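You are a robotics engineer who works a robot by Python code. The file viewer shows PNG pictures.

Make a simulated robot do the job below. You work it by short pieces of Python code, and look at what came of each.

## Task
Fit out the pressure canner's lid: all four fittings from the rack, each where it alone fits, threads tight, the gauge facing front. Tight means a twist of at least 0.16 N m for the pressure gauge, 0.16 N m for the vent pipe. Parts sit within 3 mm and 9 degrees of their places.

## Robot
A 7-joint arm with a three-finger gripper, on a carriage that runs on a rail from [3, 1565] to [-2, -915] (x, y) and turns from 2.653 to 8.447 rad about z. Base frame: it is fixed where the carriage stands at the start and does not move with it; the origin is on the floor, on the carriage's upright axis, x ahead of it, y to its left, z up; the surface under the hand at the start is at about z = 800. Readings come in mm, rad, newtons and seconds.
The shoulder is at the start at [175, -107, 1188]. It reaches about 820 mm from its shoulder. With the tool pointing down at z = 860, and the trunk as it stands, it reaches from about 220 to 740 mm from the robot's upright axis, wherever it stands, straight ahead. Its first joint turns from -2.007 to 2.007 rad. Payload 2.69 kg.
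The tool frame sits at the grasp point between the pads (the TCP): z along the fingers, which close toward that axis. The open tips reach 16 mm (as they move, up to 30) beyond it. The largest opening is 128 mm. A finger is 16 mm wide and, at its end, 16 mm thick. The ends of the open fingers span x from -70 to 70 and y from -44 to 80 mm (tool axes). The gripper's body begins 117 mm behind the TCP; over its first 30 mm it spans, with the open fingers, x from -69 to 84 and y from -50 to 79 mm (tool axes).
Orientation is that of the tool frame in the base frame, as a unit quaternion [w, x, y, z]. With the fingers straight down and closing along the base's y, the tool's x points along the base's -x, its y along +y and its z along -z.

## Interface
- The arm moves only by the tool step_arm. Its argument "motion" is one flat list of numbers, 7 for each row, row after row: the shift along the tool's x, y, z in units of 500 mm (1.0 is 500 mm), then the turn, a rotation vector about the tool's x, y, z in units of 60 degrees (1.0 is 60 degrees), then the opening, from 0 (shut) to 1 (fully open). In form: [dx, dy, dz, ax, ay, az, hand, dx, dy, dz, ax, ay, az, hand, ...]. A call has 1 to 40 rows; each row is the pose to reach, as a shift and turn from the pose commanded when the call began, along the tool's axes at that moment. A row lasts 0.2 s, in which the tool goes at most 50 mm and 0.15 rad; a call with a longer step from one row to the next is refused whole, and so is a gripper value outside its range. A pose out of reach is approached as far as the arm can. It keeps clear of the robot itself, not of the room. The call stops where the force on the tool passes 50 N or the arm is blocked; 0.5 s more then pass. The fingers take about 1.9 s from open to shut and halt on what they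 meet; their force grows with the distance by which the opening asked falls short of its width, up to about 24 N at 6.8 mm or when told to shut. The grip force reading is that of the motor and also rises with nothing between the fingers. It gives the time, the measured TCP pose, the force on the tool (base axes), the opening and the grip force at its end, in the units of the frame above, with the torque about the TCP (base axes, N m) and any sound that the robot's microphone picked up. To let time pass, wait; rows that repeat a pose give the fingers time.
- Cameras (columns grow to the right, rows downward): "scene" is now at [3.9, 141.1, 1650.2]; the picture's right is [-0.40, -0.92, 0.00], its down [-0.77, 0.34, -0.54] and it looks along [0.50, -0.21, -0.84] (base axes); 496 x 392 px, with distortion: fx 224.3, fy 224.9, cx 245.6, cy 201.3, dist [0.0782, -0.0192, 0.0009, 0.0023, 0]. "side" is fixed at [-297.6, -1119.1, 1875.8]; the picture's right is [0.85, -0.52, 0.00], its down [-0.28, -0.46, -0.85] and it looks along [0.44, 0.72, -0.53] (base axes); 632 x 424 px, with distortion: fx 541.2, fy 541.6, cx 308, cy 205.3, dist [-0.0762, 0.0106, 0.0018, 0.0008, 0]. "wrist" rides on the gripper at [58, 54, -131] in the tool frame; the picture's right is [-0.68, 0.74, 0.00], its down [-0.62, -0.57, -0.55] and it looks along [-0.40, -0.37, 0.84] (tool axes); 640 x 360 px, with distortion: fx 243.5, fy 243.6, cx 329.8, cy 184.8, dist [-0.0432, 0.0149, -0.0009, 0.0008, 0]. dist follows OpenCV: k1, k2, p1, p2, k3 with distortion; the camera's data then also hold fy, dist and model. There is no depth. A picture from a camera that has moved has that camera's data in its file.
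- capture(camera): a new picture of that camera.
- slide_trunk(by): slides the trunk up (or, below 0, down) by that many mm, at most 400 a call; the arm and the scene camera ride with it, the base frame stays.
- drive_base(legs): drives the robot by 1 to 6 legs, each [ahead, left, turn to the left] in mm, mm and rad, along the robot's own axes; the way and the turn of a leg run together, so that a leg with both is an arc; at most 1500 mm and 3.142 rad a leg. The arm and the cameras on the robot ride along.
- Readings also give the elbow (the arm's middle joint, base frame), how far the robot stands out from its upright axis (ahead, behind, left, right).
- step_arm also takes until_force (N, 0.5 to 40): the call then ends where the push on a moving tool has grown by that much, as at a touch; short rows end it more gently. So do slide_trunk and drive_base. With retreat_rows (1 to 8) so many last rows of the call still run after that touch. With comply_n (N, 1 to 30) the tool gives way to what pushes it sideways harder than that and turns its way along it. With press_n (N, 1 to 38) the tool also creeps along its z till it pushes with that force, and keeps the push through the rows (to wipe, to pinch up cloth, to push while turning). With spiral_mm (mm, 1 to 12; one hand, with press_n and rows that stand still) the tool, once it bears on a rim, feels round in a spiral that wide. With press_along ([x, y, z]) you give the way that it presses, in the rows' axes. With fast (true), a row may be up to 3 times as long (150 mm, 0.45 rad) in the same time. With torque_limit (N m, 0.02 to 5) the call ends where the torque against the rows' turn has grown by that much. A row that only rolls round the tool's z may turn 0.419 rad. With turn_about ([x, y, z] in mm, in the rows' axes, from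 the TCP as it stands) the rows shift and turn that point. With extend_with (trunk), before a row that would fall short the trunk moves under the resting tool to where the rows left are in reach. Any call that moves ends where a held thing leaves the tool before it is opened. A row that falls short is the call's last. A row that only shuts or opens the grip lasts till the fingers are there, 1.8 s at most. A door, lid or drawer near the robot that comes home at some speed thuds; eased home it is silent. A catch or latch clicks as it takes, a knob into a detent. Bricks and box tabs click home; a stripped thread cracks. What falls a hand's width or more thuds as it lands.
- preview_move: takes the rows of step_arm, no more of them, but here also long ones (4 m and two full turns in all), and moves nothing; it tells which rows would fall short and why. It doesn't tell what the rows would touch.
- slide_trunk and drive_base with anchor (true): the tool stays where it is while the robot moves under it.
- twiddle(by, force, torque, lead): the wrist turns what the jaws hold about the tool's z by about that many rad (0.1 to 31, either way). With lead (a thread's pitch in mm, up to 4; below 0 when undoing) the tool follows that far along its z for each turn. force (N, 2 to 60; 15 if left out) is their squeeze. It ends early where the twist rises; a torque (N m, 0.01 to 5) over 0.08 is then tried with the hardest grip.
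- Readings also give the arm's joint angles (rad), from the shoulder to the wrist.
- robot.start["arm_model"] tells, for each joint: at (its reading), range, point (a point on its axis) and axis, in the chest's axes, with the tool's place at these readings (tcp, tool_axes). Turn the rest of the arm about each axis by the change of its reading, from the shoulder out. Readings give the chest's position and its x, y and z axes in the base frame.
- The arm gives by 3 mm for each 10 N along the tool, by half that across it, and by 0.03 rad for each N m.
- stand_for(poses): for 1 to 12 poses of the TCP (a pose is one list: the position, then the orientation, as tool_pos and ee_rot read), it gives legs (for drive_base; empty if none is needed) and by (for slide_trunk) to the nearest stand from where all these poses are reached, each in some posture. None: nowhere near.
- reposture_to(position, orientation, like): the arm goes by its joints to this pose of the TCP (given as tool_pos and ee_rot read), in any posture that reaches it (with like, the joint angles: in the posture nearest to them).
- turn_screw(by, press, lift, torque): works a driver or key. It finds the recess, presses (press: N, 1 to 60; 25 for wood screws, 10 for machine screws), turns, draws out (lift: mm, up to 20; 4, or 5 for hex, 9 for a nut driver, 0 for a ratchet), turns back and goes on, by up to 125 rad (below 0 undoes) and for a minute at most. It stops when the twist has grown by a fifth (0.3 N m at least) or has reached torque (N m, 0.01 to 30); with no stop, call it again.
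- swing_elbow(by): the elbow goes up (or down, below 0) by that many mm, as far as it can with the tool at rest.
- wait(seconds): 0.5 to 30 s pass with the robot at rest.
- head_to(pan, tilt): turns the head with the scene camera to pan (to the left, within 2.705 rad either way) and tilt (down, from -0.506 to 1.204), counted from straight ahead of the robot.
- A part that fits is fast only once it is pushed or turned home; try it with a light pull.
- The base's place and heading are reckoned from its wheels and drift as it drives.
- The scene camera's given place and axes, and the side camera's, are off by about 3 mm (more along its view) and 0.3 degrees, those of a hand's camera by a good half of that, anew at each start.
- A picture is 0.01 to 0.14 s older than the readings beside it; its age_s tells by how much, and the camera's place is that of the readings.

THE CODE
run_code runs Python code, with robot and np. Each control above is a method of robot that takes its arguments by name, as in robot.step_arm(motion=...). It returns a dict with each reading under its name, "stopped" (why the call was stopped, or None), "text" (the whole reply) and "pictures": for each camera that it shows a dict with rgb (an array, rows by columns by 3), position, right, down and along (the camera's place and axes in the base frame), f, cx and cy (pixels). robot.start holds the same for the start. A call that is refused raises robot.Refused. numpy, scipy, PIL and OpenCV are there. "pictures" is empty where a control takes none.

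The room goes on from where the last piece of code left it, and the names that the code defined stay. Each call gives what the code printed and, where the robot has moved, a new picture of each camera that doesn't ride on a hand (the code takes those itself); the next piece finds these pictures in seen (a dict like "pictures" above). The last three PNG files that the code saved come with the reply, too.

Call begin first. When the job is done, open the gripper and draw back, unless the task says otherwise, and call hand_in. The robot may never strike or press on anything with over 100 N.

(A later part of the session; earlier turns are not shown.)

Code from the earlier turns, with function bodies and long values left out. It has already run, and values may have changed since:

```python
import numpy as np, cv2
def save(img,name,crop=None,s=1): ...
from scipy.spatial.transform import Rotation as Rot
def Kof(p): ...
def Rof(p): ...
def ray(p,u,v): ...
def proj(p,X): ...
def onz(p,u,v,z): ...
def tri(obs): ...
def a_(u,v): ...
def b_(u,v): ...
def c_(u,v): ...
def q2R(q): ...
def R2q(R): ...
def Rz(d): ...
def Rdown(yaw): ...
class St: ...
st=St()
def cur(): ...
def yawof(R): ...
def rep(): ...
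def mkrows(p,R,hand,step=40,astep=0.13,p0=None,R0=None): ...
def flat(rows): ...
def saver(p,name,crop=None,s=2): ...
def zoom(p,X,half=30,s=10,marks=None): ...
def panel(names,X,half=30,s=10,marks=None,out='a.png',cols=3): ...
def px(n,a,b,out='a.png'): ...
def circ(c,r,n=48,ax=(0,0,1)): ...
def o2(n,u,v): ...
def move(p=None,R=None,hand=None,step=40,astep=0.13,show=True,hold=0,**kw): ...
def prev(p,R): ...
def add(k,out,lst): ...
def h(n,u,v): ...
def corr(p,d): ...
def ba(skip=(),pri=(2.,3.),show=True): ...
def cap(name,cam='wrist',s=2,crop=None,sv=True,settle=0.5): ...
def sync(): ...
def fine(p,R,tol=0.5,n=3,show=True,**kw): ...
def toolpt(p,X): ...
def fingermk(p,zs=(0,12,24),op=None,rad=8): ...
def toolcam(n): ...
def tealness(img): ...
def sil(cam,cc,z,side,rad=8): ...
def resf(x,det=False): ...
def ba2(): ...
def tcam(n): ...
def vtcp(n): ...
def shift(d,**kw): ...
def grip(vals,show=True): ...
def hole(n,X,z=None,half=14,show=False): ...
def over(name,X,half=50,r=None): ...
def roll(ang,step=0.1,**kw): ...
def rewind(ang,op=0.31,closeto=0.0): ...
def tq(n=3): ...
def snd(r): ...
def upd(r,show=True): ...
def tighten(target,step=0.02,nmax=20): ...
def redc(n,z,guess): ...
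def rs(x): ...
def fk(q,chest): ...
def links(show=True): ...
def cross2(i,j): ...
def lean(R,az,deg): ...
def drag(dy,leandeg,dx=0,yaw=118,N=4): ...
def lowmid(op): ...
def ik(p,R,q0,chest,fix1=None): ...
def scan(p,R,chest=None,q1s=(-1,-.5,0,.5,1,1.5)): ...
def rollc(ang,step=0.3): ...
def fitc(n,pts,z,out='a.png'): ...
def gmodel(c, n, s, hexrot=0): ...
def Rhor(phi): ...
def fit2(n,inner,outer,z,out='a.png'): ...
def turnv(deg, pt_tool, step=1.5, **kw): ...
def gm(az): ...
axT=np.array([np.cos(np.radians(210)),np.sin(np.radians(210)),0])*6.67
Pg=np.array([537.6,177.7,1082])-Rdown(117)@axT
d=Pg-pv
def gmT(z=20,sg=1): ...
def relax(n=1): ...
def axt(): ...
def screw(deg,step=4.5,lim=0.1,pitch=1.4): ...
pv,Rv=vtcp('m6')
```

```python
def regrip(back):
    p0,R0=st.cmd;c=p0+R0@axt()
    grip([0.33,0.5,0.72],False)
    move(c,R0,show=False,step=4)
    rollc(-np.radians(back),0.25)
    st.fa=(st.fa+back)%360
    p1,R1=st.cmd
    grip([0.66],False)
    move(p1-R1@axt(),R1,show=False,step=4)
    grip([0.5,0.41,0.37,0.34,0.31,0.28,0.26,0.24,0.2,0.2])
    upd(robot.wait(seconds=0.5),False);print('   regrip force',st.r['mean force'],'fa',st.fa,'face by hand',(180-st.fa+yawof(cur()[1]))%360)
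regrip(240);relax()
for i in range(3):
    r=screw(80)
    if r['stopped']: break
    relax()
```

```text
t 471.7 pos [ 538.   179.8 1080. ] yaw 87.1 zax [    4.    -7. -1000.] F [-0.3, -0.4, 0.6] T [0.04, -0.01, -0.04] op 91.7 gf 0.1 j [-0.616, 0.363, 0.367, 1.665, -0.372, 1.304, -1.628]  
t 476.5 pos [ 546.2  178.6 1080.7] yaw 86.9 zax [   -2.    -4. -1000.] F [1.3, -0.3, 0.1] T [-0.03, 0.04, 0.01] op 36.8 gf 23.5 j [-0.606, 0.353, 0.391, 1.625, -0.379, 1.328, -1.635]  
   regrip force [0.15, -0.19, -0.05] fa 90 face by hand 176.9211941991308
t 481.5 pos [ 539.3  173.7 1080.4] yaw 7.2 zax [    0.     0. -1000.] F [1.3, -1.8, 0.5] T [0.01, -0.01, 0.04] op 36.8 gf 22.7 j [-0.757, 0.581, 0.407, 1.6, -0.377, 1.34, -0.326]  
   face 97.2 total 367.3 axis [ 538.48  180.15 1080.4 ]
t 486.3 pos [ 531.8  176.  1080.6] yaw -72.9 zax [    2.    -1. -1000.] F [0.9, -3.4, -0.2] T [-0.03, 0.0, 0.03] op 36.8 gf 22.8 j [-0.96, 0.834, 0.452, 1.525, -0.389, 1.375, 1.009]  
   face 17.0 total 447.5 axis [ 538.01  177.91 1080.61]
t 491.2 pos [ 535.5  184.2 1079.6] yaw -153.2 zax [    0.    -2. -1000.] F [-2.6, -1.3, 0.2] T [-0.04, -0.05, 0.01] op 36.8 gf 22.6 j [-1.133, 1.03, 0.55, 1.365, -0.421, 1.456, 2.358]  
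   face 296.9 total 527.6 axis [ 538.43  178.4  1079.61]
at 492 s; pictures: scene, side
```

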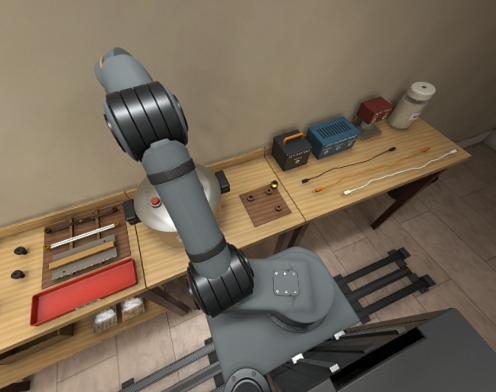

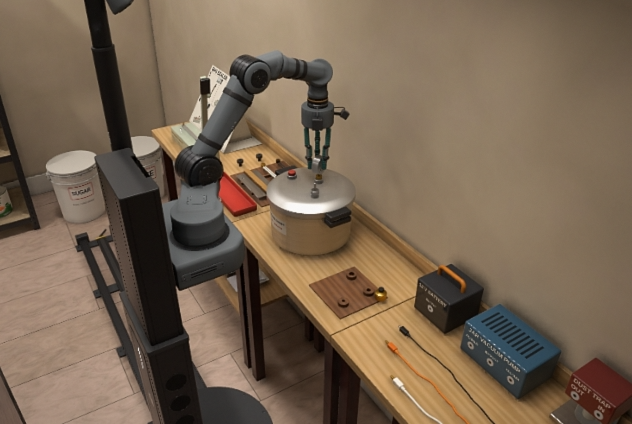

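```python
stop=False
for k in range(2):
    regrip(240);relax()
    for i in range(3):
        r=screw(80,step=3,lim=0.1)
        if r['stopped']: stop=True;break
        relax()
    if stop: break
print(tq(2))
```

```text
t 498.3 pos [ 537.6  178.7 1078.7] yaw 87.1 zax [   -3.    -3. -1000.] F [0.9, -0.3, 0.6] T [0.0, 0.02, 0.01] op 91.8 gf 0.1 j [-0.593, 0.335, 0.37, 1.667, -0.368, 1.306, -1.625]  
t 502.7 pos [ 535.1  184.8 1080.1] yaw 86.9 zax [    4.    -4. -1000.] F [0.2, 0.2, 0.0] T [-0.04, -0.03, -0.02] op 35.5 gf 22.7 j [-0.606, 0.335, 0.361, 1.679, -0.363, 1.293, -1.609]  
   regrip force [0.11, -0.46, 0.11] fa 330 face by hand 296.9211941991308
t 509.6 pos [ 543.2  183.3 1080. ] yaw 7.0 zax [   -2.    -2. -1000.] F [1.1, 2.3, 0.2] T [0.0, 0.02, 0.04] op 35.5 gf 23.2 j [-0.787, 0.595, 0.435, 1.559, -0.386, 1.358, -0.314]  
   face 216.9 total 607.6 axis [ 538.01  179.39 1080.02]
t 516.4 pos [ 543.3  174.8 1079.8] yaw -72.8 zax [   -3.    -0. -1000.] F [1.7, 1.9, -0.1] T [0.03, 0.04, -0.03] op 35.5 gf 22.8 j [-0.92, 0.794, 0.478, 1.487, -0.396, 1.393, 1.004]  
   face 137.2 total 687.3 axis [ 538.53  179.22 1079.81]
t 523.0 pos [ 536.2  172.9 1078.9] yaw -152.8 zax [   -2.     1. -1000.] F [-1.7, -1.5, -0.7] T [0.0, 0.0, 0.08] op 35.5 gf 22.3 j [-1.114, 1.033, 0.536, 1.391, -0.412, 1.438, 2.334]  
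   face 57.2 total 767.3 axis [ 539.72  178.36 1078.9 ]
t 530.1 pos [ 538.9  178.3 1079.4] yaw 87.2 zax [    4.    -2. -1000.] F [-0.2, 0.4, 0.6] T [0.01, -0.03, -0.02] op 92.2 gf 0.1 j [-0.607, 0.354, 0.368, 1.669, -0.365, 1.299, -1.632]  
t 534.6 pos [ 534.   173.9 1079.7] yaw 87.1 zax [   -0.    -3. -1000.] F [-1.2, -2.5, -0.1] T [0.04, 0.0, 0.02] op 36.1 gf 22.7 j [-0.604, 0.361, 0.353, 1.693, -0.363, 1.288, -1.634]  
   regrip force [-1.29, -2.58, 0.25] fa 210 face by hand 57.083164682962575
t 542.3 pos [ 531.7  181.7 1078.2] yaw 7.1 zax [    0.    -2. -1000.] F [1.2, 2.4, 0.6] T [0.05, -0.03, 0.09] op 35.5 gf 22.9 j [-0.812, 0.627, 0.403, 1.614, -0.375, 1.325, -0.309]  
   face 337.3 total 847.2 axis [ 537.69  179.17 1078.21]
t 549.7 pos [ 540.9  185.2 1077.4] yaw -72.8 zax [   -4.    -2. -1000.] F [-1.1, -0.8, -0.3] T [-0.01, -0.01, 0.07] op 35.5 gf 23.0 j [-0.941, 0.789, 0.482, 1.487, -0.398, 1.391, 1.028]  
   face 257.4 total 927.1 axis [ 539.47  178.86 1077.42]
t 556.7 pos [ 545.   178.4 1078.6] yaw -152.7 zax [   -1.    -2. -1000.] F [-0.8, -2.0, -0.5] T [-0.01, 0.05, 0.02] op 35.5 gf 22.7 j [-1.086, 0.986, 0.562, 1.344, -0.428, 1.47, 2.34]  
   face 177.4 total 1007.1 axis [ 538.51  178.71 1078.61]
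(np.float64(0.015), [0.02, 0.01])
at 559 s; pictures: scene, side
```

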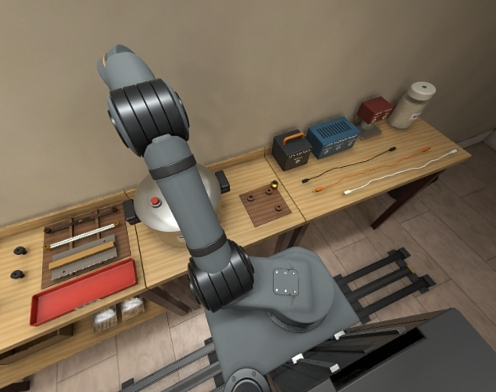

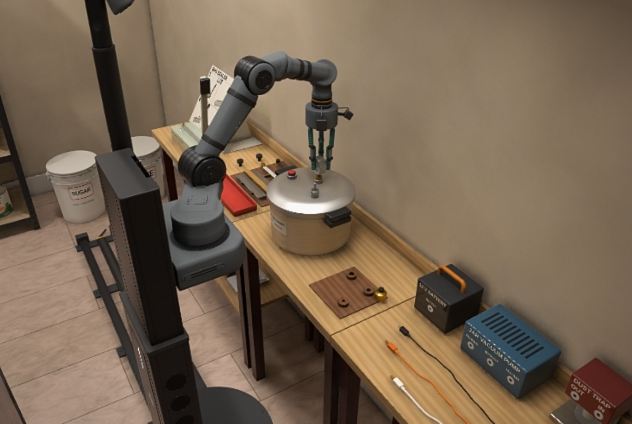

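```python
regrip(240);relax()
for i in range(4):
    r=screw(60,step=2,lim=0.1)
    if r['stopped']: break
    relax()
print(tq(2))
```

```text
t 565.8 pos [ 538.4  179.9 1078.5] yaw 87.2 zax [    1.    -1. -1000.] F [0.7, 0.1, 0.2] T [0.01, -0.01, 0.01] op 91.3 gf 0.1 j [-0.625, 0.38, 0.375, 1.662, -0.365, 1.3, -1.641]  
t 570.5 pos [ 544.9  178.  1078. ] yaw 86.9 zax [   -1.    -1. -1000.] F [-0.1, -0.1, 0.0] T [0.03, 0.05, 0.01] op 37.1 gf 23.1 j [-0.613, 0.37, 0.396, 1.628, -0.372, 1.321, -1.644]  
   regrip force [0.05, -0.38, 0.29] fa 90 face by hand 176.9211941991308
t 578.4 pos [ 541.5  172.7 1078.1] yaw 26.8 zax [    0.     0. -1000.] F [-1.1, -0.5, -0.5] T [0.0, 0.03, 0.07] op 37.1 gf 22.9 j [-0.728, 0.543, 0.407, 1.613, -0.372, 1.326, -0.656]  
   face 117.3 total 1067.2 axis [ 538.57  178.5  1078.1 ]
   EXTRA {'stopped in row 4': 'the torque grew by the amount asked; the commanded pose is now the measured one'}
t 580.5 pos [ 540.8  171.5 1077.5] yaw 20.1 zax [   -2.     2. -1000.] F [-0.5, -0.1, -0.9] T [-0.03, 0.01, -0.11] op 37.1 gf 22.9 j [-0.742, 0.562, 0.407, 1.611, -0.372, 1.328, -0.546] STOP stopped in row 4: the torque grew by the amount asked; the commanded pose is now the measured one
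   face 110.8 total 1073.7 axis [ 538.56  177.6  1077.52]
(np.float64(-0.15), [-0.12, -0.18])
at 582 s; pictures: scene, side
```

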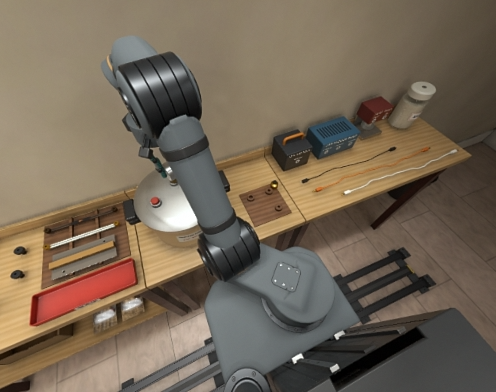

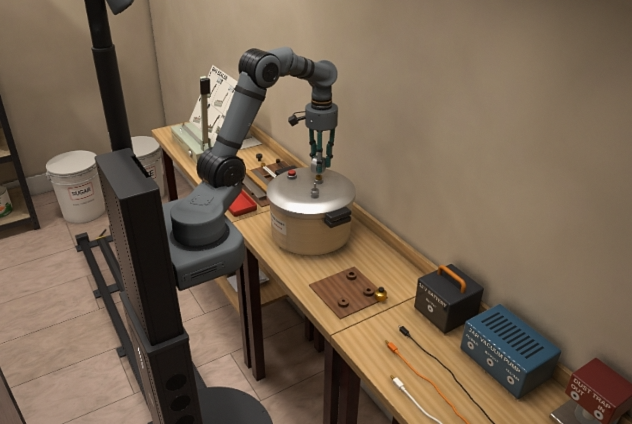

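```python
def tighteng(target,step=1.0,nmax=20):
    for i in range(nmax):
        p0,R0=st.cmd;c=p0+R0@axt();Q=Rz(-step)
        r=move(c+Q@(p0-c),Q@R0,show=False);t0=r['wrist_torque'][2]
        t,T=tq(2);F=(180-st.fa+yawof(cur()[1]))%360
        print(i,'face %.1f'%F,'T0',t0,'T %.3f'%t,st.r['mean force'])
        if t>=target or t0>=target+0.06 or r['stopped']: break
    d=(st.face-F+180)%360-180;st.face-=d;st.total+=d;print('total',st.total)
sync()
tighteng(0.25,1.0,14)
```

```text
0 face 109.8 T0 0.13 T 0.135 [0.17, -0.1, 0.34]
1 face 108.5 T0 0.17 T 0.115 [-0.3, 0.07, 0.09]
2 face 107.8 T0 0.14 T 0.135 [-0.41, 0.38, -0.15]
3 face 106.7 T0 0.19 T 0.185 [0.07, -0.04, -0.2]
4 face 105.7 T0 0.22 T 0.170 [-0.24, -0.02, -0.02]
5 face 104.7 T0 0.19 T 0.220 [-0.18, -0.2, 0.07]
6 face 104.0 T0 0.2 T 0.220 [-0.34, 0.12, -0.28]
7 face 102.9 T0 0.25 T 0.205 [-0.58, -0.42, -0.05]
8 face 101.8 T0 0.25 T 0.240 [-0.57, -0.36, -0.07]
9 face 100.8 T0 0.23 T 0.255 [-0.13, -0.47, -0.06]
total 1083.7170732182342
at 596 s; pictures: scene, side
```

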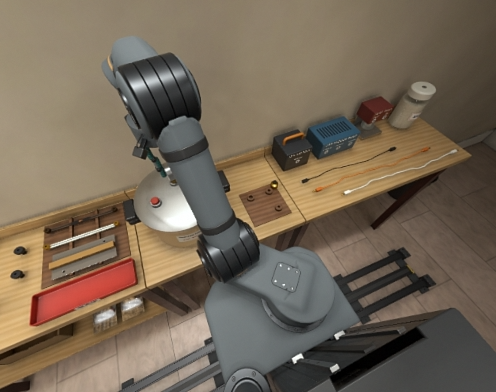

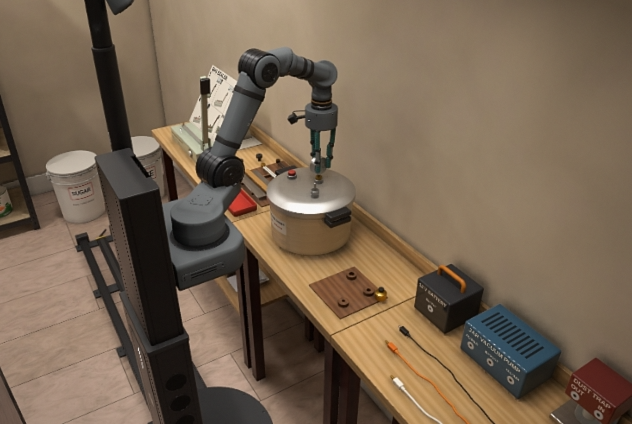

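```python
sync()
r=screw(-20,step=2,lim=None);relax()
r=screw(-62.7,step=4.5,lim=None);relax()
regrip(-120);relax()
for i in range(2):
    r=screw(-60,lim=None);relax()
for k in range(3):
    regrip(-240);relax()
    for i in range(3):
        r=screw(-80,lim=0.2)
        assert not r['stopped']
        relax()
```

```text
t 598.3 pos [ 541.6  173.3 1077.8] yaw 30.1 zax [   -2.     1. -1000.] F [1.1, 0.1, -1.0] T [-0.03, 0.01, -0.01] op 37.1 gf 23.3 j [-0.705, 0.513, 0.401, 1.62, -0.368, 1.325, -0.71]  
   face 120.1 total 1064.4 axis [ 538.34  178.92 1077.82]
t 602.0 pos [ 544.2  179.6 1077.7] yaw 93.2 zax [   -4.    -2. -1000.] F [-0.4, 1.4, -0.4] T [0.0, 0.01, -0.04] op 37.1 gf 22.7 j [-0.536, 0.262, 0.386, 1.644, -0.37, 1.318, -1.723]  
   face 183.2 total 1001.3 axis [ 537.71  179.23 1077.73]
t 607.6 pos [ 538.4  179.7 1076.9] yaw -27.1 zax [    0.     0. -1000.] F [-0.5, -0.4, 0.9] T [-0.02, -0.03, 0.01] op 92.1 gf 0.0 j [-0.82, 0.649, 0.428, 1.578, -0.379, 1.342, 0.265]  
t 612.0 pos [ 545.3  179.4 1078.4] yaw -26.8 zax [    0.     0. -1000.] F [0.2, 0.4, -0.4] T [-0.01, 0.05, 0.01] op 35.6 gf 22.7 j [-0.806, 0.632, 0.447, 1.543, -0.387, 1.363, 0.26]  
   regrip force [0.03, 0.21, -0.14] fa 330 face by hand 183.17785630164505
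t 616.3 pos [ 540.8  185.6 1078.3] yaw 33.2 zax [   -1.    -2. -1000.] F [-0.3, 3.4, -0.4] T [0.0, 0.04, 0.0] op 35.6 gf 23.2 j [-0.712, 0.487, 0.408, 1.607, -0.375, 1.328, -0.728]  
   face 243.3 total 941.2 axis [ 537.87  179.8  1078.32]
t 620.4 pos [ 534.4  185.9 1078.3] yaw 92.8 zax [    0.    -6. -1000.] F [-1.0, -0.4, -0.7] T [0.03, 0.03, -0.03] op 35.6 gf 22.4 j [-0.557, 0.265, 0.356, 1.693, -0.361, 1.285, -1.688]  
   face 302.8 total 881.7 axis [ 537.92  180.44 1078.33]
t 627.7 pos [ 537.7  179.5 1077.4] yaw -146.9 zax [    1.     4. -1000.] F [-0.6, 0.1, -0.1] T [-0.02, 0.01, -0.03] op 91.7 gf 0.0 j [-1.058, 0.956, 0.52, 1.415, -0.403, 1.424, 2.258]  
t 632.2 pos [ 535.8  184.8 1077.4] yaw -147.1 zax [    2.    -1. -1000.] F [-2.3, 1.1, -0.1] T [-0.02, 0.0, 0.04] op 36.7 gf 23.4 j [-1.072, 0.955, 0.517, 1.422, -0.407, 1.421, 2.278]  
   regrip force [-2.79, 0.77, 0.3] fa 90 face by hand 302.882560995761
t 637.6 pos [ 532.1  176.4 1078.5] yaw -67.0 zax [    4.     2. -1000.] F [1.8, 1.0, 0.2] T [0.02, 0.04, -0.05] op 36.7 gf 23.2 j [-0.946, 0.82, 0.445, 1.545, -0.379, 1.356, 0.911]  
   face 22.8 total 801.7 axis [ 538.08  178.94 1078.53]
t 642.4 pos [ 539.2  172.9 1079.5] yaw 13.2 zax [   -2.     4. -1000.] F [1.0, -2.6, -0.9] T [-0.02, 0.02, -0.05] op 36.7 gf 22.9 j [-0.73, 0.545, 0.4, 1.62, -0.37, 1.326, -0.421]  
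   face 103.0 total 721.5 axis [ 537.71  179.23 1079.53]
t 647.1 pos [ 545.3  178.7 1079.8] yaw 93.1 zax [   -3.    -0. -1000.] F [-0.6, -1.8, 0.3] T [-0.04, -0.01, -0.03] op 36.7 gf 23.1 j [-0.56, 0.295, 0.389, 1.634, -0.374, 1.326, -1.73]  
   face 182.9 total 641.6 axis [ 538.81  178.35 1079.82]
t 654.6 pos [ 539.2  178.8 1079.9] yaw -147.0 zax [   -2.     1. -1000.] F [-0.5, -1.0, 0.3] T [-0.02, 0.0, -0.01] op 91.4 gf 0.1 j [-1.054, 0.951, 0.522, 1.41, -0.41, 1.435, 2.255]  
t 659.0 pos [ 545.6  177.8 1079.7] yaw -146.9 zax [   -2.     1. -1000.] F [-0.8, -0.5, -0.1] T [-0.01, 0.01, 0.01] op 35.7 gf 23.2 j [-1.037, 0.93, 0.538, 1.384, -0.417, 1.45, 2.251]  
   regrip force [0.08, -0.58, 0.01] fa 210 face by hand 183.13493383767286
t 664.0 pos [ 541.1  185.3 1078.7] yaw -66.9 zax [    1.    -3. -1000.] F [4.2, 0.6, -0.2] T [0.01, -0.01, -0.02] op 35.7 gf 23.1 j [-0.916, 0.756, 0.464, 1.504, -0.398, 1.386, 0.935]  
   face 262.8 total 561.7 axis [ 540.32  178.85 1078.72]
t 668.9 pos [ 531.2  182.3 1079.3] yaw 13.1 zax [    4.    -2. -1000.] F [-1.8, 2.0, -0.1] T [-0.03, 0.0, -0.01] op 35.7 gf 22.5 j [-0.778, 0.583, 0.389, 1.632, -0.37, 1.318, -0.403]  
   face 342.8 total 481.7 axis [ 537.42  180.41 1079.33]
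t 673.7 pos [ 534.5  173.7 1080.2] yaw 93.1 zax [    1.     1. -1000.] F [-2.2, 0.2, -0.8] T [0.01, 0.02, -0.01] op 35.7 gf 23.2 j [-0.546, 0.284, 0.34, 1.709, -0.353, 1.283, -1.724]  
   face 62.8 total 401.7 axis [ 537.44  179.5  1080.21]
t 681.0 pos [ 537.3  179.5 1079.9] yaw -147.0 zax [    2.     7. -1000.] F [0.2, 0.5, 0.2] T [0.0, -0.01, -0.05] op 92.5 gf 0.1 j [-1.073, 0.976, 0.522, 1.403, -0.407, 1.438, 2.25]  
t 685.9 pos [ 534.3  173.3 1081.5] yaw -147.1 zax [    2.     1. -1000.] F [1.3, -2.4, 0.1] T [-0.04, -0.2, -0.04] op 36.3 gf 23.1 j [-1.073, 0.984, 0.51, 1.419, -0.412, 1.433, 2.244]  
   regrip force [0.72, -2.51, -0.18] fa 330 face by hand 62.882560995761025
t 691.4 pos [ 544.4  175.2 1082.6] yaw -66.8 zax [   -1.     3. -1000.] F [0.4, 0.8, 2.6] T [0.02, 0.0, -0.02] op 36.3 gf 22.3 j [-0.92, 0.792, 0.476, 1.48, -0.396, 1.403, 0.89]  
   face 143.0 total 321.5 axis [ 539.2   179.1  1082.61]
t 696.1 pos [ 544.8  184.2 1081.9] yaw 13.1 zax [   -4.    -2. -1000.] F [-0.7, 0.2, 0.0] T [-0.03, 0.04, 0.0] op 36.3 gf 22.5 j [-0.731, 0.518, 0.419, 1.576, -0.384, 1.358, -0.398]  
   face 222.9 total 241.6 axis [ 540.05  179.76 1081.93]
t 700.8 pos [ 535.6  185.6 1081.9] yaw 93.2 zax [    0.    -3. -1000.] F [-2.8, 0.3, -0.6] T [-0.05, -0.01, -0.06] op 35.8 gf 22.5 j [-0.574, 0.29, 0.356, 1.679, -0.368, 1.304, -1.707]  
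   face 302.9 total 161.6 axis [ 539.16  180.16 1081.92]
at 702 s; pictures: scene, side
```

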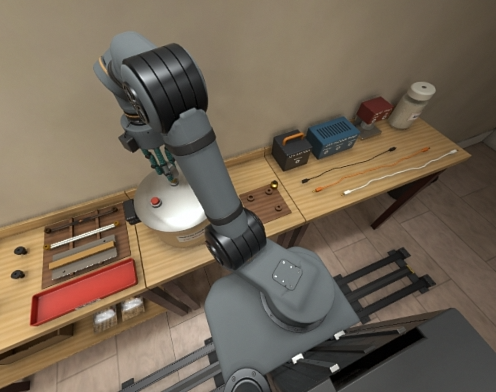

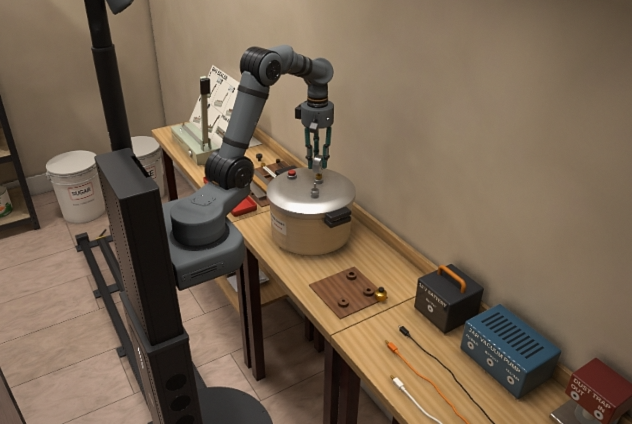

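```python
regrip(-240);grip([0.0,0.0]);relax()
for a in (-80,-70,-30):
    r=screw(a,lim=0.2)
    assert not r['stopped']
    relax()
cap('m7',sv=False);rep()
z0=cur()[0][2]
r=shift([0,0,8],step=0.8,until_force=5)
cap('m8',sv=False);rep();print(st.r['mean force'],cur()[0][2]-z0)
panel([tcam('m7'),tcam('m8')],[0,0,30],half=70,s=5)
```

```text
t 708.2 pos [ 538.2  178.9 1082.5] yaw -147.1 zax [    2.    -1. -1000.] F [-0.2, -0.1, -0.1] T [0.02, -0.01, 0.0] op 91.6 gf 0.1 j [-1.082, 0.981, 0.525, 1.393, -0.417, 1.447, 2.251]  
t 712.8 pos [ 535.5  183.5 1081.2] yaw -146.8 zax [    3.    -3. -1000.] F [0.2, 0.0, -0.3] T [-0.05, -0.04, -0.02] op 37.1 gf 22.6 j [-1.093, 0.979, 0.522, 1.401, -0.415, 1.44, 2.262]  
   regrip force [-0.07, -0.11, -0.25] fa 90 face by hand 303.2447922748128
t 713.9 pos [ 535.5  183.5 1081.2] yaw -146.8 zax [    3.    -3. -1000.] F [-0.4, 0.1, 0.7] T [0.0, -0.01, 0.0] op 37.1 gf 22.8 j [-1.093, 0.979, 0.522, 1.401, -0.415, 1.44, 2.262]  
t 718.4 pos [ 531.9  175.9 1082.6] yaw -67.0 zax [    1.     4. -1000.] F [-0.4, 0.3, -0.1] T [0.01, -0.02, 0.0] op 37.1 gf 23.1 j [-0.916, 0.782, 0.433, 1.553, -0.382, 1.361, 0.918]  
   face 22.7 total 81.8 axis [ 537.88  178.44 1082.61]
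t 722.9 pos [ 537.1  172.3 1080.9] yaw 3.2 zax [   -2.     4. -1000.] F [0.9, 0.0, -0.6] T [-0.01, -0.01, -0.02] op 37.1 gf 22.9 j [-0.778, 0.614, 0.407, 1.597, -0.374, 1.344, -0.272]  
   face 92.8 total 11.7 axis [ 536.74  178.79 1080.93]
t 725.1 pos [ 541.6  173.8 1082.1] yaw 33.0 zax [    3.     3. -1000.] F [1.2, 1.1, 0.8] T [0.01, -0.08, -0.01] op 37.1 gf 23.1 j [-0.702, 0.506, 0.389, 1.621, -0.372, 1.328, -0.75]  
   face 122.7 total -18.2 axis [ 538.06  179.25 1082.11]
t 726.5 pos [ 541.6  173.8 1082.1] yaw 33.4 zax [    4.     1. -1000.] F [0.4, 0.0, 0.6] T [0.01, 0.06, 0.03] op 37.1 gf 23.2 j [-0.7, 0.503, 0.391, 1.621, -0.372, 1.33, -0.759]  
t 728.9 pos [ 542.4  173.6 1089.5] yaw 33.4 zax [    4.     1. -1000.] F [0.1, 0.1, -1.4] T [0.01, 0.03, 0.01] op 37.1 gf 22.4 j [-0.693, 0.492, 0.382, 1.6, -0.386, 1.367, -0.768]  
   err [ 0.02  0.49 -0.75] [ 0. -7. -2.]
t 729.4 pos [ 542.4  173.7 1089.7] yaw 33.4 zax [    4.     1. -1000.] F [1.3, -0.4, -1.3] T [-0.02, -0.02, 0.01] op 37.1 gf 22.8 j [-0.693, 0.492, 0.382, 1.599, -0.386, 1.367, -0.768]  
[-0.02, -0.07, -1.1] 7.600000000000136
at 729 s; pictures: scene, side, a.png
```

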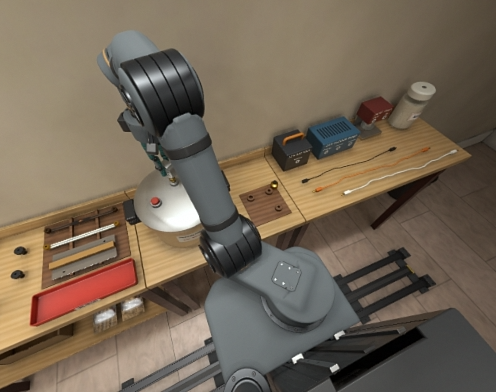

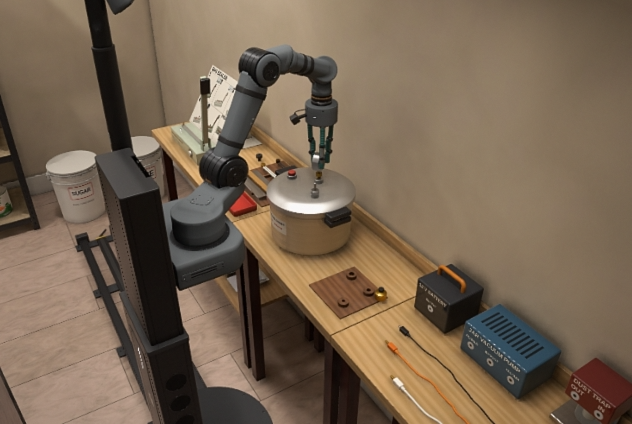

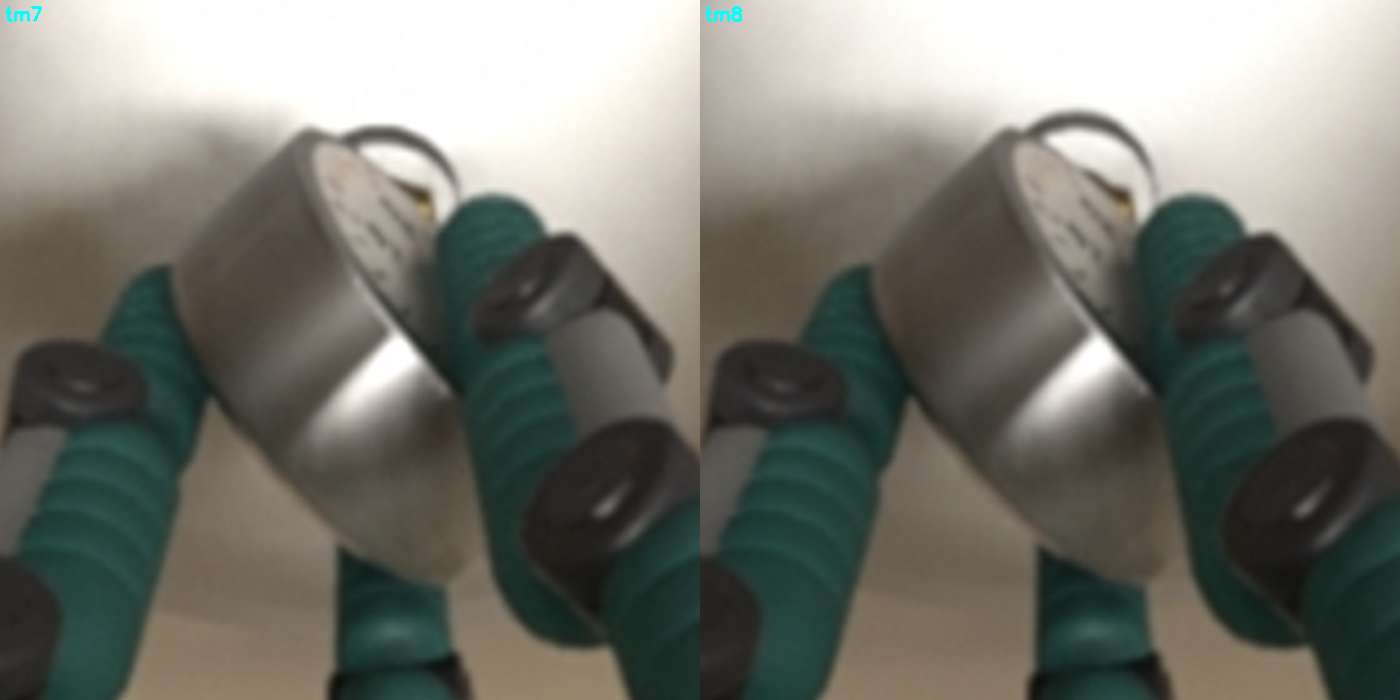

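```python
F=(180-st.fa+yawof(cur()[1]))%360
r=screw(-(183.3-F),lim=None,pitch=0)
r=shift([0,0,-11],step=0.8,until_force=3)
print(cur()[0][2]-z0)
r=upd(robot.step_arm(motion=[0,0,0,0,0,0,st.hand]*5,press_n=7,spiral_mm=2));sync()
print(cur()[0][2]-z0,r['mean force'])
cap('m9',sv=False);rep()
panel([tcam('m7'),tcam('m9')],[0,0,50],half=45,s=8)
```

```text
t 732.7 pos [ 543.7  179.5 1089.6] yaw 93.1 zax [    0.    -0. -1000.] F [0.1, 0.1, -0.3] T [0.0, 0.01, 0.03] op 37.1 gf 23.1 j [-0.574, 0.312, 0.374, 1.613, -0.387, 1.365, -1.749]  
   face 182.4 total -77.9 axis [ 537.21  179.15 1089.6 ]
   EXTRA {'stopped in row 12': "the force on the tool changed by as much as was asked; the commanded pose now lies on the row's line, as far along as the tool got"}
t 735.5 pos [ 545.3  178.7 1082.9] yaw 92.9 zax [   -3.    -0. -1000.] F [1.2, 0.3, -2.7] T [-0.01, 0.01, -0.01] op 37.1 gf 23.4 j [-0.576, 0.318, 0.382, 1.63, -0.375, 1.332, -1.737] STOP stopped in row 12: the force on the tool changed by as much as was asked; the commanded pose now lies on the row's line, as far along as the tool got
0.8000000000001819
   EXTRA {'the tool went since the first touch': [0.0, -0.2, -0.1]}
t 752.4 pos [ 545.2  178.5 1082.8] yaw 92.1 zax [    1.    -1. -1000.] F [3.1, 0.2, 7.3] T [-0.07, 0.14, -0.02] op 37.1 gf 22.9 j [-0.541, 0.269, 0.379, 1.639, -0.372, 1.326, -1.709]  
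0.7000000000000455 [1.49, 0.63, 5.85]
t 752.9 pos [ 545.2  178.5 1082.8] yaw 92.1 zax [    1.    -1. -1000.] F [1.9, 0.6, 6.5] T [-0.06, 0.15, -0.01] op 37.1 gf 22.9 j [-0.543, 0.269, 0.379, 1.639, -0.372, 1.326, -1.707]
at 753 s; pictures: scene, side, a.png
```

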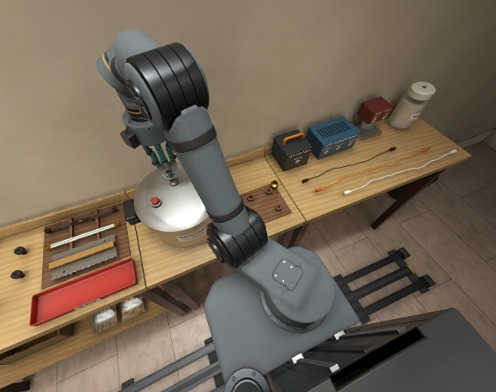

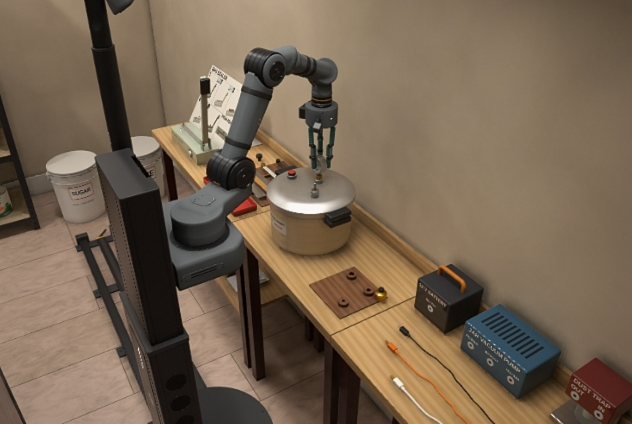

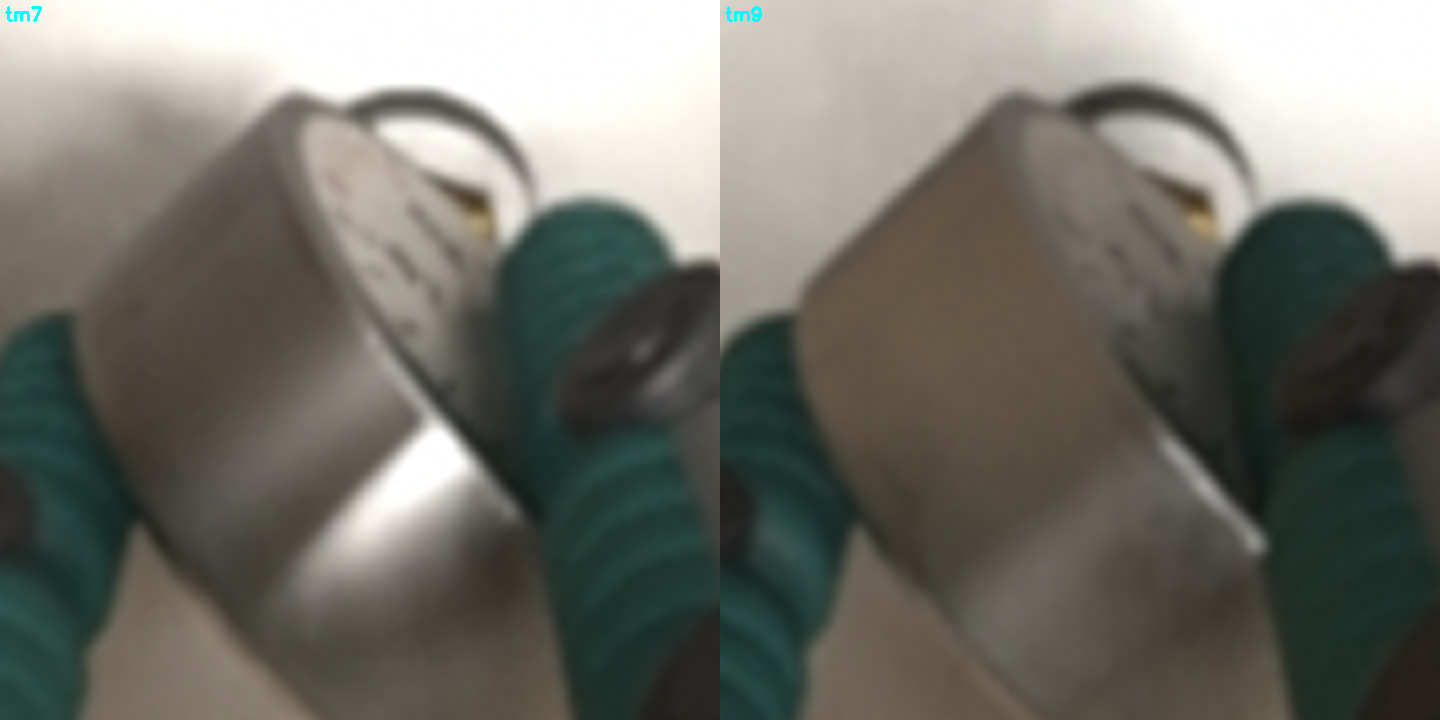

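```python
st.face=(180-st.fa+yawof(cur()[1]))%360;st.total=0
shift([0.2,0,0.8],show=False)
r=screw(40,step=2,lim=0.15);relax()
shift([0,0,1.5],step=0.5,show=False);upd(robot.wait(seconds=0.6));print('pull',st.r['mean force'])
shift([0,0,-1.5],step=0.5,show=False);relax()
```

```text
t 757.6 pos [ 544.5  173.8 1081.9] yaw 53.5 zax [    0.     0. -1000.] F [2.5, 0.6, 3.5] T [0.22, 0.01, -0.01] op 37.1 gf 22.6 j [-0.616, 0.384, 0.384, 1.632, -0.374, 1.33, -1.073]  
   face 142.4 total 39.7 axis [ 539.28  177.67 1081.9 ]
t 759.9 pos [ 544.5  173.8 1082. ] yaw 53.1 zax [   -1.     2. -1000.] F [2.4, 1.1, -2.7] T [0.24, -0.1, -0.01] op 37.1 gf 23.0 j [-0.616, 0.384, 0.38, 1.635, -0.374, 1.328, -1.072]  
pull [2.56, 1.31, -2.42]
at 762 s; pictures: scene, side
```

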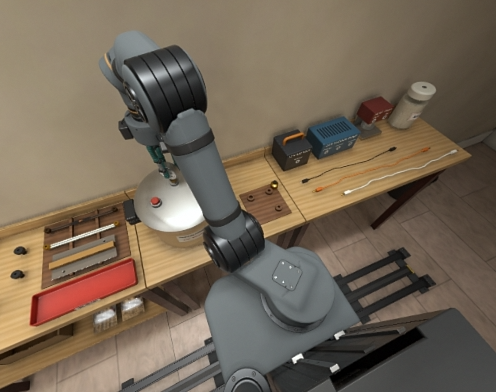

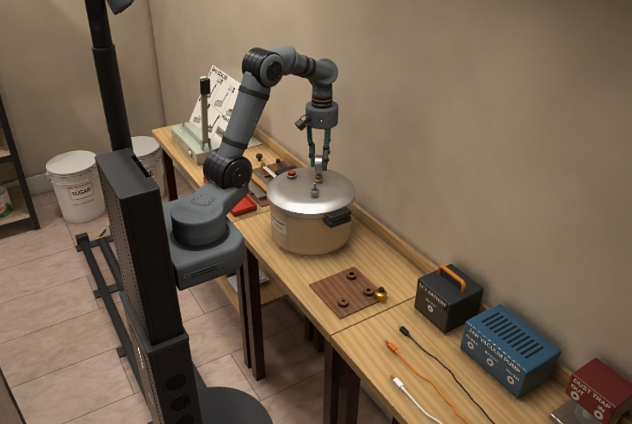

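```python
for a in (60,70,70):
    r=screw(a,step=4,lim=0.15)
    assert not r['stopped']
    relax()
shift([0,0,2.5],step=0.5,show=False);upd(robot.wait(seconds=0.6));print('pull',st.r['mean force'])
shift([0,0,-2.5],step=0.5,show=False);relax();rep()
```

```text
t 765.0 pos [ 537.7  172.3 1081.3] yaw -6.9 zax [   -2.     0. -1000.] F [0.2, 2.4, -0.6] T [0.29, -0.1, 0.03] op 37.1 gf 22.5 j [-0.74, 0.56, 0.391, 1.62, -0.374, 1.335, -0.077]  
   face 82.4 total 99.7 axis [ 538.48  178.75 1081.3 ]
t 769.8 pos [ 532.2  177.1 1080.8] yaw -76.8 zax [    0.     0. -1000.] F [-1.4, -0.4, 0.0] T [0.28, -0.13, 0.02] op 37.1 gf 22.7 j [-0.913, 0.771, 0.433, 1.55, -0.389, 1.372, 1.094]  
   face 12.5 total 169.6 axis [ 538.53  178.59 1080.8 ]
t 774.6 pos [ 536.3  183.8 1081.3] yaw -146.9 zax [   -2.    -7. -1000.] F [0.8, -0.9, 0.9] T [-0.02, -0.02, 0.03] op 37.1 gf 23.0 j [-1.031, 0.902, 0.497, 1.438, -0.415, 1.431, 2.283]  
   face 302.6 total 239.5 axis [ 539.85  178.36 1081.33]
t 777.3 pos [ 536.3  183.8 1081.3] yaw -146.6 zax [   -3.    -5. -1000.] F [-1.7, 0.4, -6.4] T [-0.02, 0.01, -0.01] op 37.1 gf 22.8 j [-1.031, 0.902, 0.497, 1.44, -0.415, 1.429, 2.281]  
pull [-0.99, -0.51, -5.88]
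t 779.4 pos [ 536.2  183.8 1081.3] yaw -146.6 zax [   -3.    -5. -1000.] F [1.8, 0.4, 0.4] T [0.01, 0.01, -0.01] op 37.1 gf 22.6 j [-1.031, 0.904, 0.496, 1.442, -0.414, 1.428, 2.281]
at 779 s; pictures: scene, side
```

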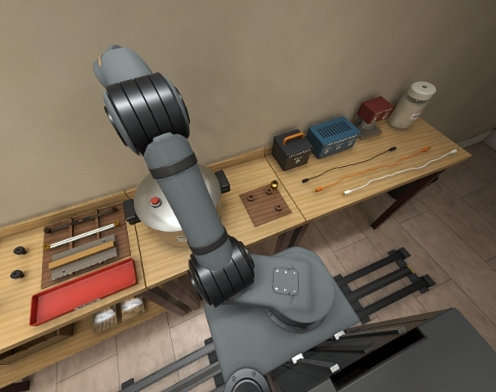

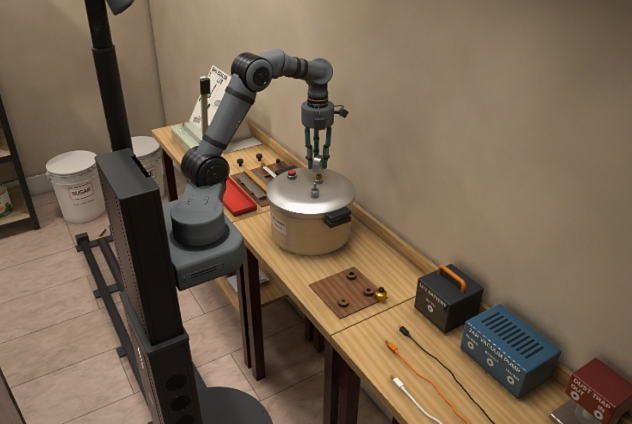

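```python
stop=False
for k in range(3):
    regrip(240);relax()
    for i in range(3):
        r=screw(80,step=4,lim=0.12)
        if r['stopped']: stop=True;break
        relax()
    if stop: break
if not stop:
    regrip(240);relax()
    r=screw(70,step=3,lim=0.12);relax()
    if not r['stopped']: r=screw(32,step=1.5,lim=0.12);relax()
print(tq(2))
```

```text
t 785.8 pos [ 538.4  179.6 1080.5] yaw 93.3 zax [    1.    -1. -1000.] F [-0.3, 0.4, -0.6] T [0.0, 0.0, 0.0] op 92.0 gf 0.1 j [-0.518, 0.227, 0.353, 1.686, -0.367, 1.3, -1.7]  
t 790.7 pos [ 535.8  184.4 1080. ] yaw 93.2 zax [    3.    -3. -1000.] F [-0.2, 0.4, -0.1] T [-0.04, 0.0, 0.01] op 35.8 gf 23.0 j [-0.529, 0.225, 0.349, 1.689, -0.367, 1.297, -1.684]  
   regrip force [0.04, 0.1, -0.45] fa 330 face by hand 303.24076398059583
t 796.2 pos [ 543.4  183.  1080.2] yaw 13.3 zax [   -4.    -2. -1000.] F [0.4, -0.3, 0.2] T [0.01, 0.0, 0.07] op 36.4 gf 22.9 j [-0.707, 0.485, 0.414, 1.59, -0.382, 1.347, -0.389]  
   face 222.7 total 319.4 axis [ 538.67  178.54 1080.23]
t 801.3 pos [ 543.4  175.6 1079.9] yaw -66.6 zax [   -3.     2. -1000.] F [2.2, 0.1, -0.1] T [0.26, -0.08, 0.02] op 35.6 gf 22.9 j [-0.901, 0.768, 0.471, 1.496, -0.394, 1.393, 0.899]  
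   face 142.8 total 399.3 axis [ 538.18  179.47 1079.93]
t 806.6 pos [ 535.4  173.3 1079.5] yaw -146.9 zax [   -3.     3. -1000.] F [-1.3, -2.0, 2.5] T [0.33, -0.13, 0.07] op 36.4 gf 22.8 j [-1.051, 0.958, 0.508, 1.435, -0.405, 1.422, 2.246]  
   face 62.5 total 479.6 axis [ 538.34  179.1  1079.51]
t 814.1 pos [ 537.8  178.8 1079.9] yaw 93.4 zax [   -1.    -1. -1000.] F [-0.1, 0.1, 0.3] T [-0.02, 0.0, -0.01] op 92.2 gf 0.2 j [-0.546, 0.267, 0.36, 1.677, -0.365, 1.302, -1.716]  
t 818.6 pos [ 534.7  172.9 1080.5] yaw 93.1 zax [   -3.     3. -1000.] F [0.0, -0.9, -0.4] T [0.05, -0.07, 0.0] op 35.6 gf 23.4 j [-0.536, 0.274, 0.346, 1.702, -0.356, 1.293, -1.724]  
   regrip force [-0.24, -0.64, -0.09] fa 210 face by hand 63.078805800869176
t 824.1 pos [ 532.9  181.7 1080.7] yaw 13.2 zax [    2.     2. -1000.] F [-0.6, 3.7, -0.2] T [0.17, -0.06, 0.09] op 35.6 gf 23.2 j [-0.716, 0.501, 0.372, 1.658, -0.363, 1.307, -0.382]  
   face 342.6 total 559.5 axis [ 539.12  179.82 1080.71]
t 829.3 pos [ 540.   185.8 1079.5] yaw -66.7 zax [    3.     1. -1000.] F [1.1, -0.4, -0.2] T [-0.05, -0.18, 0.03] op 35.6 gf 22.5 j [-0.899, 0.735, 0.457, 1.518, -0.391, 1.374, 0.942]  
   face 262.8 total 639.3 axis [ 539.24  179.34 1079.49]
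t 834.2 pos [ 545.8  178.8 1079.3] yaw -147.0 zax [   -1.    -4. -1000.] F [-0.2, -1.0, 2.7] T [-0.03, 0.04, 0.0] op 35.6 gf 23.0 j [-1.014, 0.899, 0.527, 1.4, -0.417, 1.44, 2.269]  
   face 182.5 total 719.6 axis [ 539.31  178.46 1079.31]
t 841.4 pos [ 538.6  177.8 1079.9] yaw 93.2 zax [   -1.    -4. -1000.] F [-0.1, -0.1, 0.3] T [-0.03, 0.0, 0.0] op 91.6 gf 0.1 j [-0.531, 0.244, 0.363, 1.676, -0.368, 1.304, -1.705]  
t 846.7 pos [ 545.1  180.6 1079.7] yaw 93.2 zax [   -3.    -6. -1000.] F [2.3, -0.1, 0.4] T [-0.02, 0.04, 0.03] op 37.0 gf 23.6 j [-0.525, 0.239, 0.38, 1.648, -0.374, 1.318, -1.709]  
   regrip force [2.78, -0.61, 0.15] fa 90 face by hand 183.24076398059583
t 852.9 pos [ 540.7  172.4 1079.8] yaw 13.1 zax [   -4.     2. -1000.] F [1.5, -1.3, -0.3] T [0.23, -0.09, 0.02] op 37.0 gf 23.3 j [-0.726, 0.541, 0.403, 1.613, -0.374, 1.333, -0.419]  
   face 102.4 total 799.7 axis [ 539.23  178.73 1079.82]
t 858.2 pos [ 533.6  176.5 1079. ] yaw -66.7 zax [   -1.     6. -1000.] F [-0.9, -1.5, 2.6] T [0.0, -0.02, 0.02] op 37.0 gf 23.3 j [-0.894, 0.752, 0.433, 1.566, -0.379, 1.351, 0.923]  
   face 22.5 total 879.6 axis [ 539.57  179.07 1079.01]
t 863.3 pos [ 534.6  183.8 1079. ] yaw -146.6 zax [    2.     1. -1000.] F [-0.8, -1.1, -0.3] T [0.02, -0.01, -0.01] op 37.0 gf 22.5 j [-1.073, 0.958, 0.513, 1.429, -0.405, 1.417, 2.271]  
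   face 302.6 total 959.5 axis [ 538.17  178.37 1079.  ]
t 870.6 pos [ 538.5  178.7 1080.4] yaw 93.1 zax [    0.    -0. -1000.] F [1.1, 0.5, 0.7] T [-0.02, 0.01, 0.02] op 91.6 gf 0.2 j [-0.539, 0.264, 0.36, 1.677, -0.365, 1.302, -1.714]  
t 875.5 pos [ 536.5  186.  1079.6] yaw 93.1 zax [   -2.     4. -1000.] F [-1.0, 2.5, -0.1] T [-0.03, 0.0, -0.03] op 35.8 gf 22.6 j [-0.548, 0.26, 0.356, 1.684, -0.358, 1.297, -1.702]  
   regrip force [-0.91, 2.56, 0.18] fa 330 face by hand 303.0788058008692
t 882.1 pos [ 543.   183.9 1079.8] yaw 23.3 zax [    4.    -1. -1000.] F [2.2, -0.5, 0.4] T [0.01, 0.01, 0.05] op 35.5 gf 22.8 j [-0.684, 0.454, 0.401, 1.613, -0.375, 1.326, -0.548]  
   face 232.9 total 1029.2 axis [ 539.12  178.69 1079.79]
   EXTRA {'stopped in row 22': 'the torque grew by the amount asked; the commanded pose is now the measured one'}
t 888.8 pos [ 545.9  179.8 1079.1] yaw -8.5 zax [   -0.    -4. -1000.] F [-0.9, -0.8, -0.3] T [0.01, -0.03, -0.02] op 35.5 gf 22.7 j [-0.782, 0.595, 0.436, 1.557, -0.387, 1.358, -0.047] STOP stopped in row 22: the torque grew by the amount asked; the commanded pose is now the measured one
   face 201.2 total 1060.9 axis [ 539.85  177.42 1079.11]
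(np.float64(-0.06), [-0.06, -0.06])
at 890 s; pictures: scene, side
```

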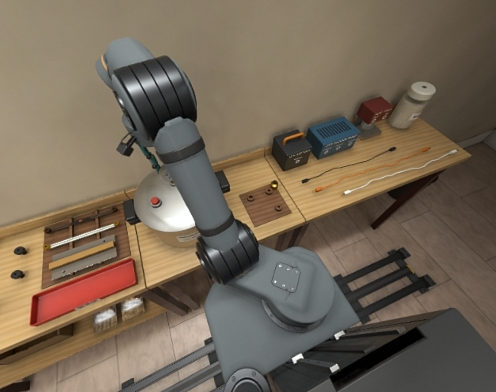

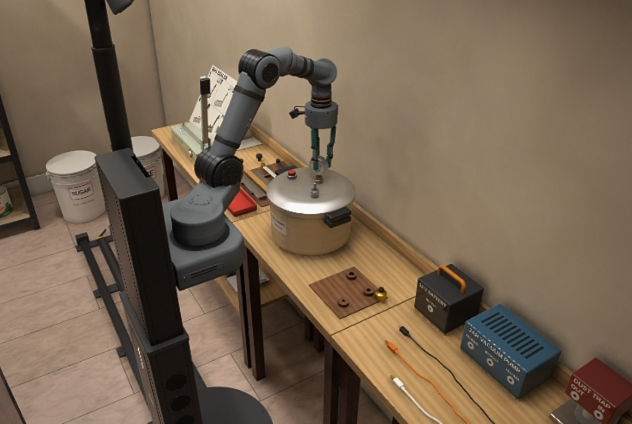

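```python
sync()
def tightento(Ft,maxT=0.36):
    for i in range(25):
        F=(180-st.fa+yawof(cur()[1]))%360
        if F<=Ft+0.3: break
        step=2.5 if F>190 else min(1.2,F-Ft)
        p0,R0=st.cmd;c=p0+R0@axt();Q=Rz(-step)
        r=move(c+Q@(p0-c),Q@R0,show=False);t0=r['wrist_torque'][2]
        t,T=tq(2);F=(180-st.fa+yawof(cur()[1]))%360
        print(i,'face %.1f'%F,'T0',t0,'T %.3f'%t,st.r['mean force'],st.r['wrist_torque'])
        if t>=maxT or r['stopped']: break
tightento(180.0)
```

```text
0 face 199.8 T0 0.19 T 0.155 [-0.93, -2.05, -0.13] [0.0, 0.03, 0.16]
1 face 197.3 T0 0.21 T 0.195 [-0.13, -0.9, 0.23] [0.02, 0.03, 0.19]
2 face 194.7 T0 0.24 T 0.210 [-1.18, -2.59, -0.01] [-0.02, 0.0, 0.21]
3 face 192.4 T0 0.29 T 0.275 [-1.48, -2.85, 0.04] [-0.02, 0.05, 0.28]
4 face 190.0 T0 0.24 T 0.295 [-1.1, -2.3, 0.33] [-0.03, 0.03, 0.29]
5 face 188.8 T0 0.33 T 0.270 [-1.68, -2.33, 0.11] [0.0, 0.01, 0.27]
6 face 187.4 T0 0.28 T 0.330 [-1.66, -2.19, -0.15] [0.0, 0.02, 0.33]
7 face 186.5 T0 0.34 T 0.295 [-1.78, -2.08, 0.19] [-0.01, 0.02, 0.27]
8 face 185.0 T0 0.32 T 0.325 [-1.44, -2.18, -0.28] [0.02, 0.01, 0.35]
9 face 184.1 T0 0.3 T 0.320 [-1.2, -2.46, 0.08] [0.0, 0.01, 0.34]
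10 face 182.6 T0 0.28 T 0.320 [-1.65, -2.4, 0.03] [-0.01, 0.02, 0.33]
11 face 182.2 T0 0.72 T 0.715 [-1.41, -2.32, -0.03] [0.01, 0.04, 0.73]
at 907 s; pictures: scene, side
```

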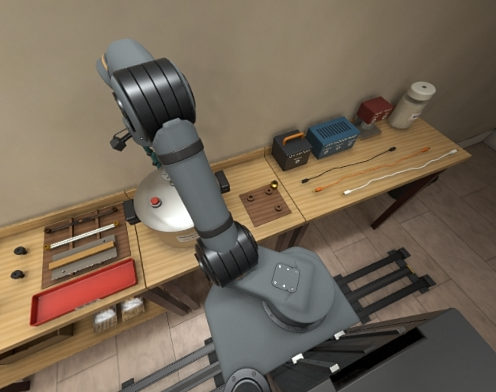

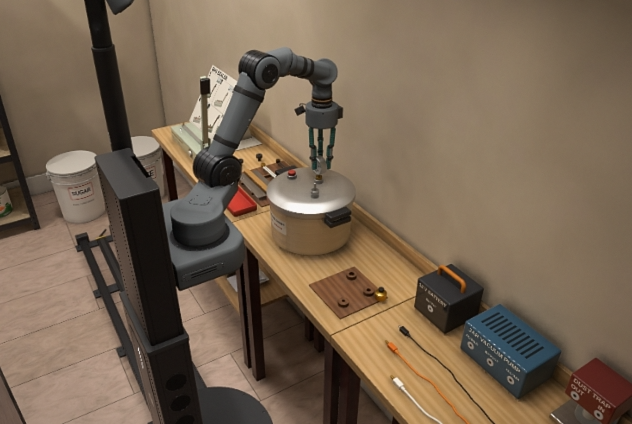

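```python
print(st.r['text'])
grip([0.3,0.36,0.45,0.47])
sync()
shift([0,0,75],step=10)
cap('n1',sv=False)
move([538,178,1160],Rdown(30));cap('n2',sv=False)
GC=np.array([537.8,178,1057.8])
panel(['n1','n2'],GC,half=50,s=8,marks=gm(182))
```

```text
clock: 907.5
tool_pos: [544.2, 177.9, 1079.8]
ee_rot: [-0.003, 0.24, 0.971, -0.004]
ft_force: [-1.4, -1.7, -0.6]
mean force: [-1.41, -2.32, -0.03]
wrist_torque: [0.01, 0.04, 0.73]
opening: 36.5
gripper_force: 22.3
joint angles: [-0.812, 0.637, 0.452, 1.531, -0.396, 1.379, 0.269]
elbow: [325.7, 140.6, 1420.7]
trunk travel left (down, up): [-794.0, 196.0]
robot x, y, heading: [0.1, 2.3, -0.003]
stands out: [618.0, 219.0, 1776.0, 1125.0]
chest position: [-0.3, -0.2, 1176.2]
chest axes: [[1.0, 0.0, 0.0002], [0.0, 1.0, 0.0004], [-0.0002, -0.0004, 1.0]]
head pan, tilt: [-0.41, 1.0]
t 909.5 pos [ 545.9  179.1 1079.1] yaw -29.1 zax [   -1.    -2. -1000.] F [-0.4, -0.2, 0.3] T [0.01, 0.02, -0.02] op 59.5 gf 0.2 j [-0.815, 0.646, 0.449, 1.534, -0.389, 1.368, 0.291]  
t 911.5 pos [ 544.4  179.3 1155.6] yaw -29.1 zax [    1.    -2. -1000.] F [0.0, 0.3, 0.4] T [0.0, 0.0, -0.05] op 59.5 gf 0.1 j [-0.719, 0.515, 0.377, 1.328, -0.532, 1.726, 0.183]  
   err [-1.5  0.2  1.5] [-1. -2.  0.]
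t 914.1 pos [ 536.8  177.7 1160.6] yaw 30.2 zax [   -1.     2. -1000.] F [0.5, 0.7, 0.0] T [0.01, 0.01, 0.0] op 59.5 gf 0.1 j [-0.562, 0.293, 0.312, 1.405, -0.522, 1.71, -0.782]  
   err [-1.2 -0.3  0.6] [2. 1. 3.]
at 915 s; pictures: scene, side, a.png
```

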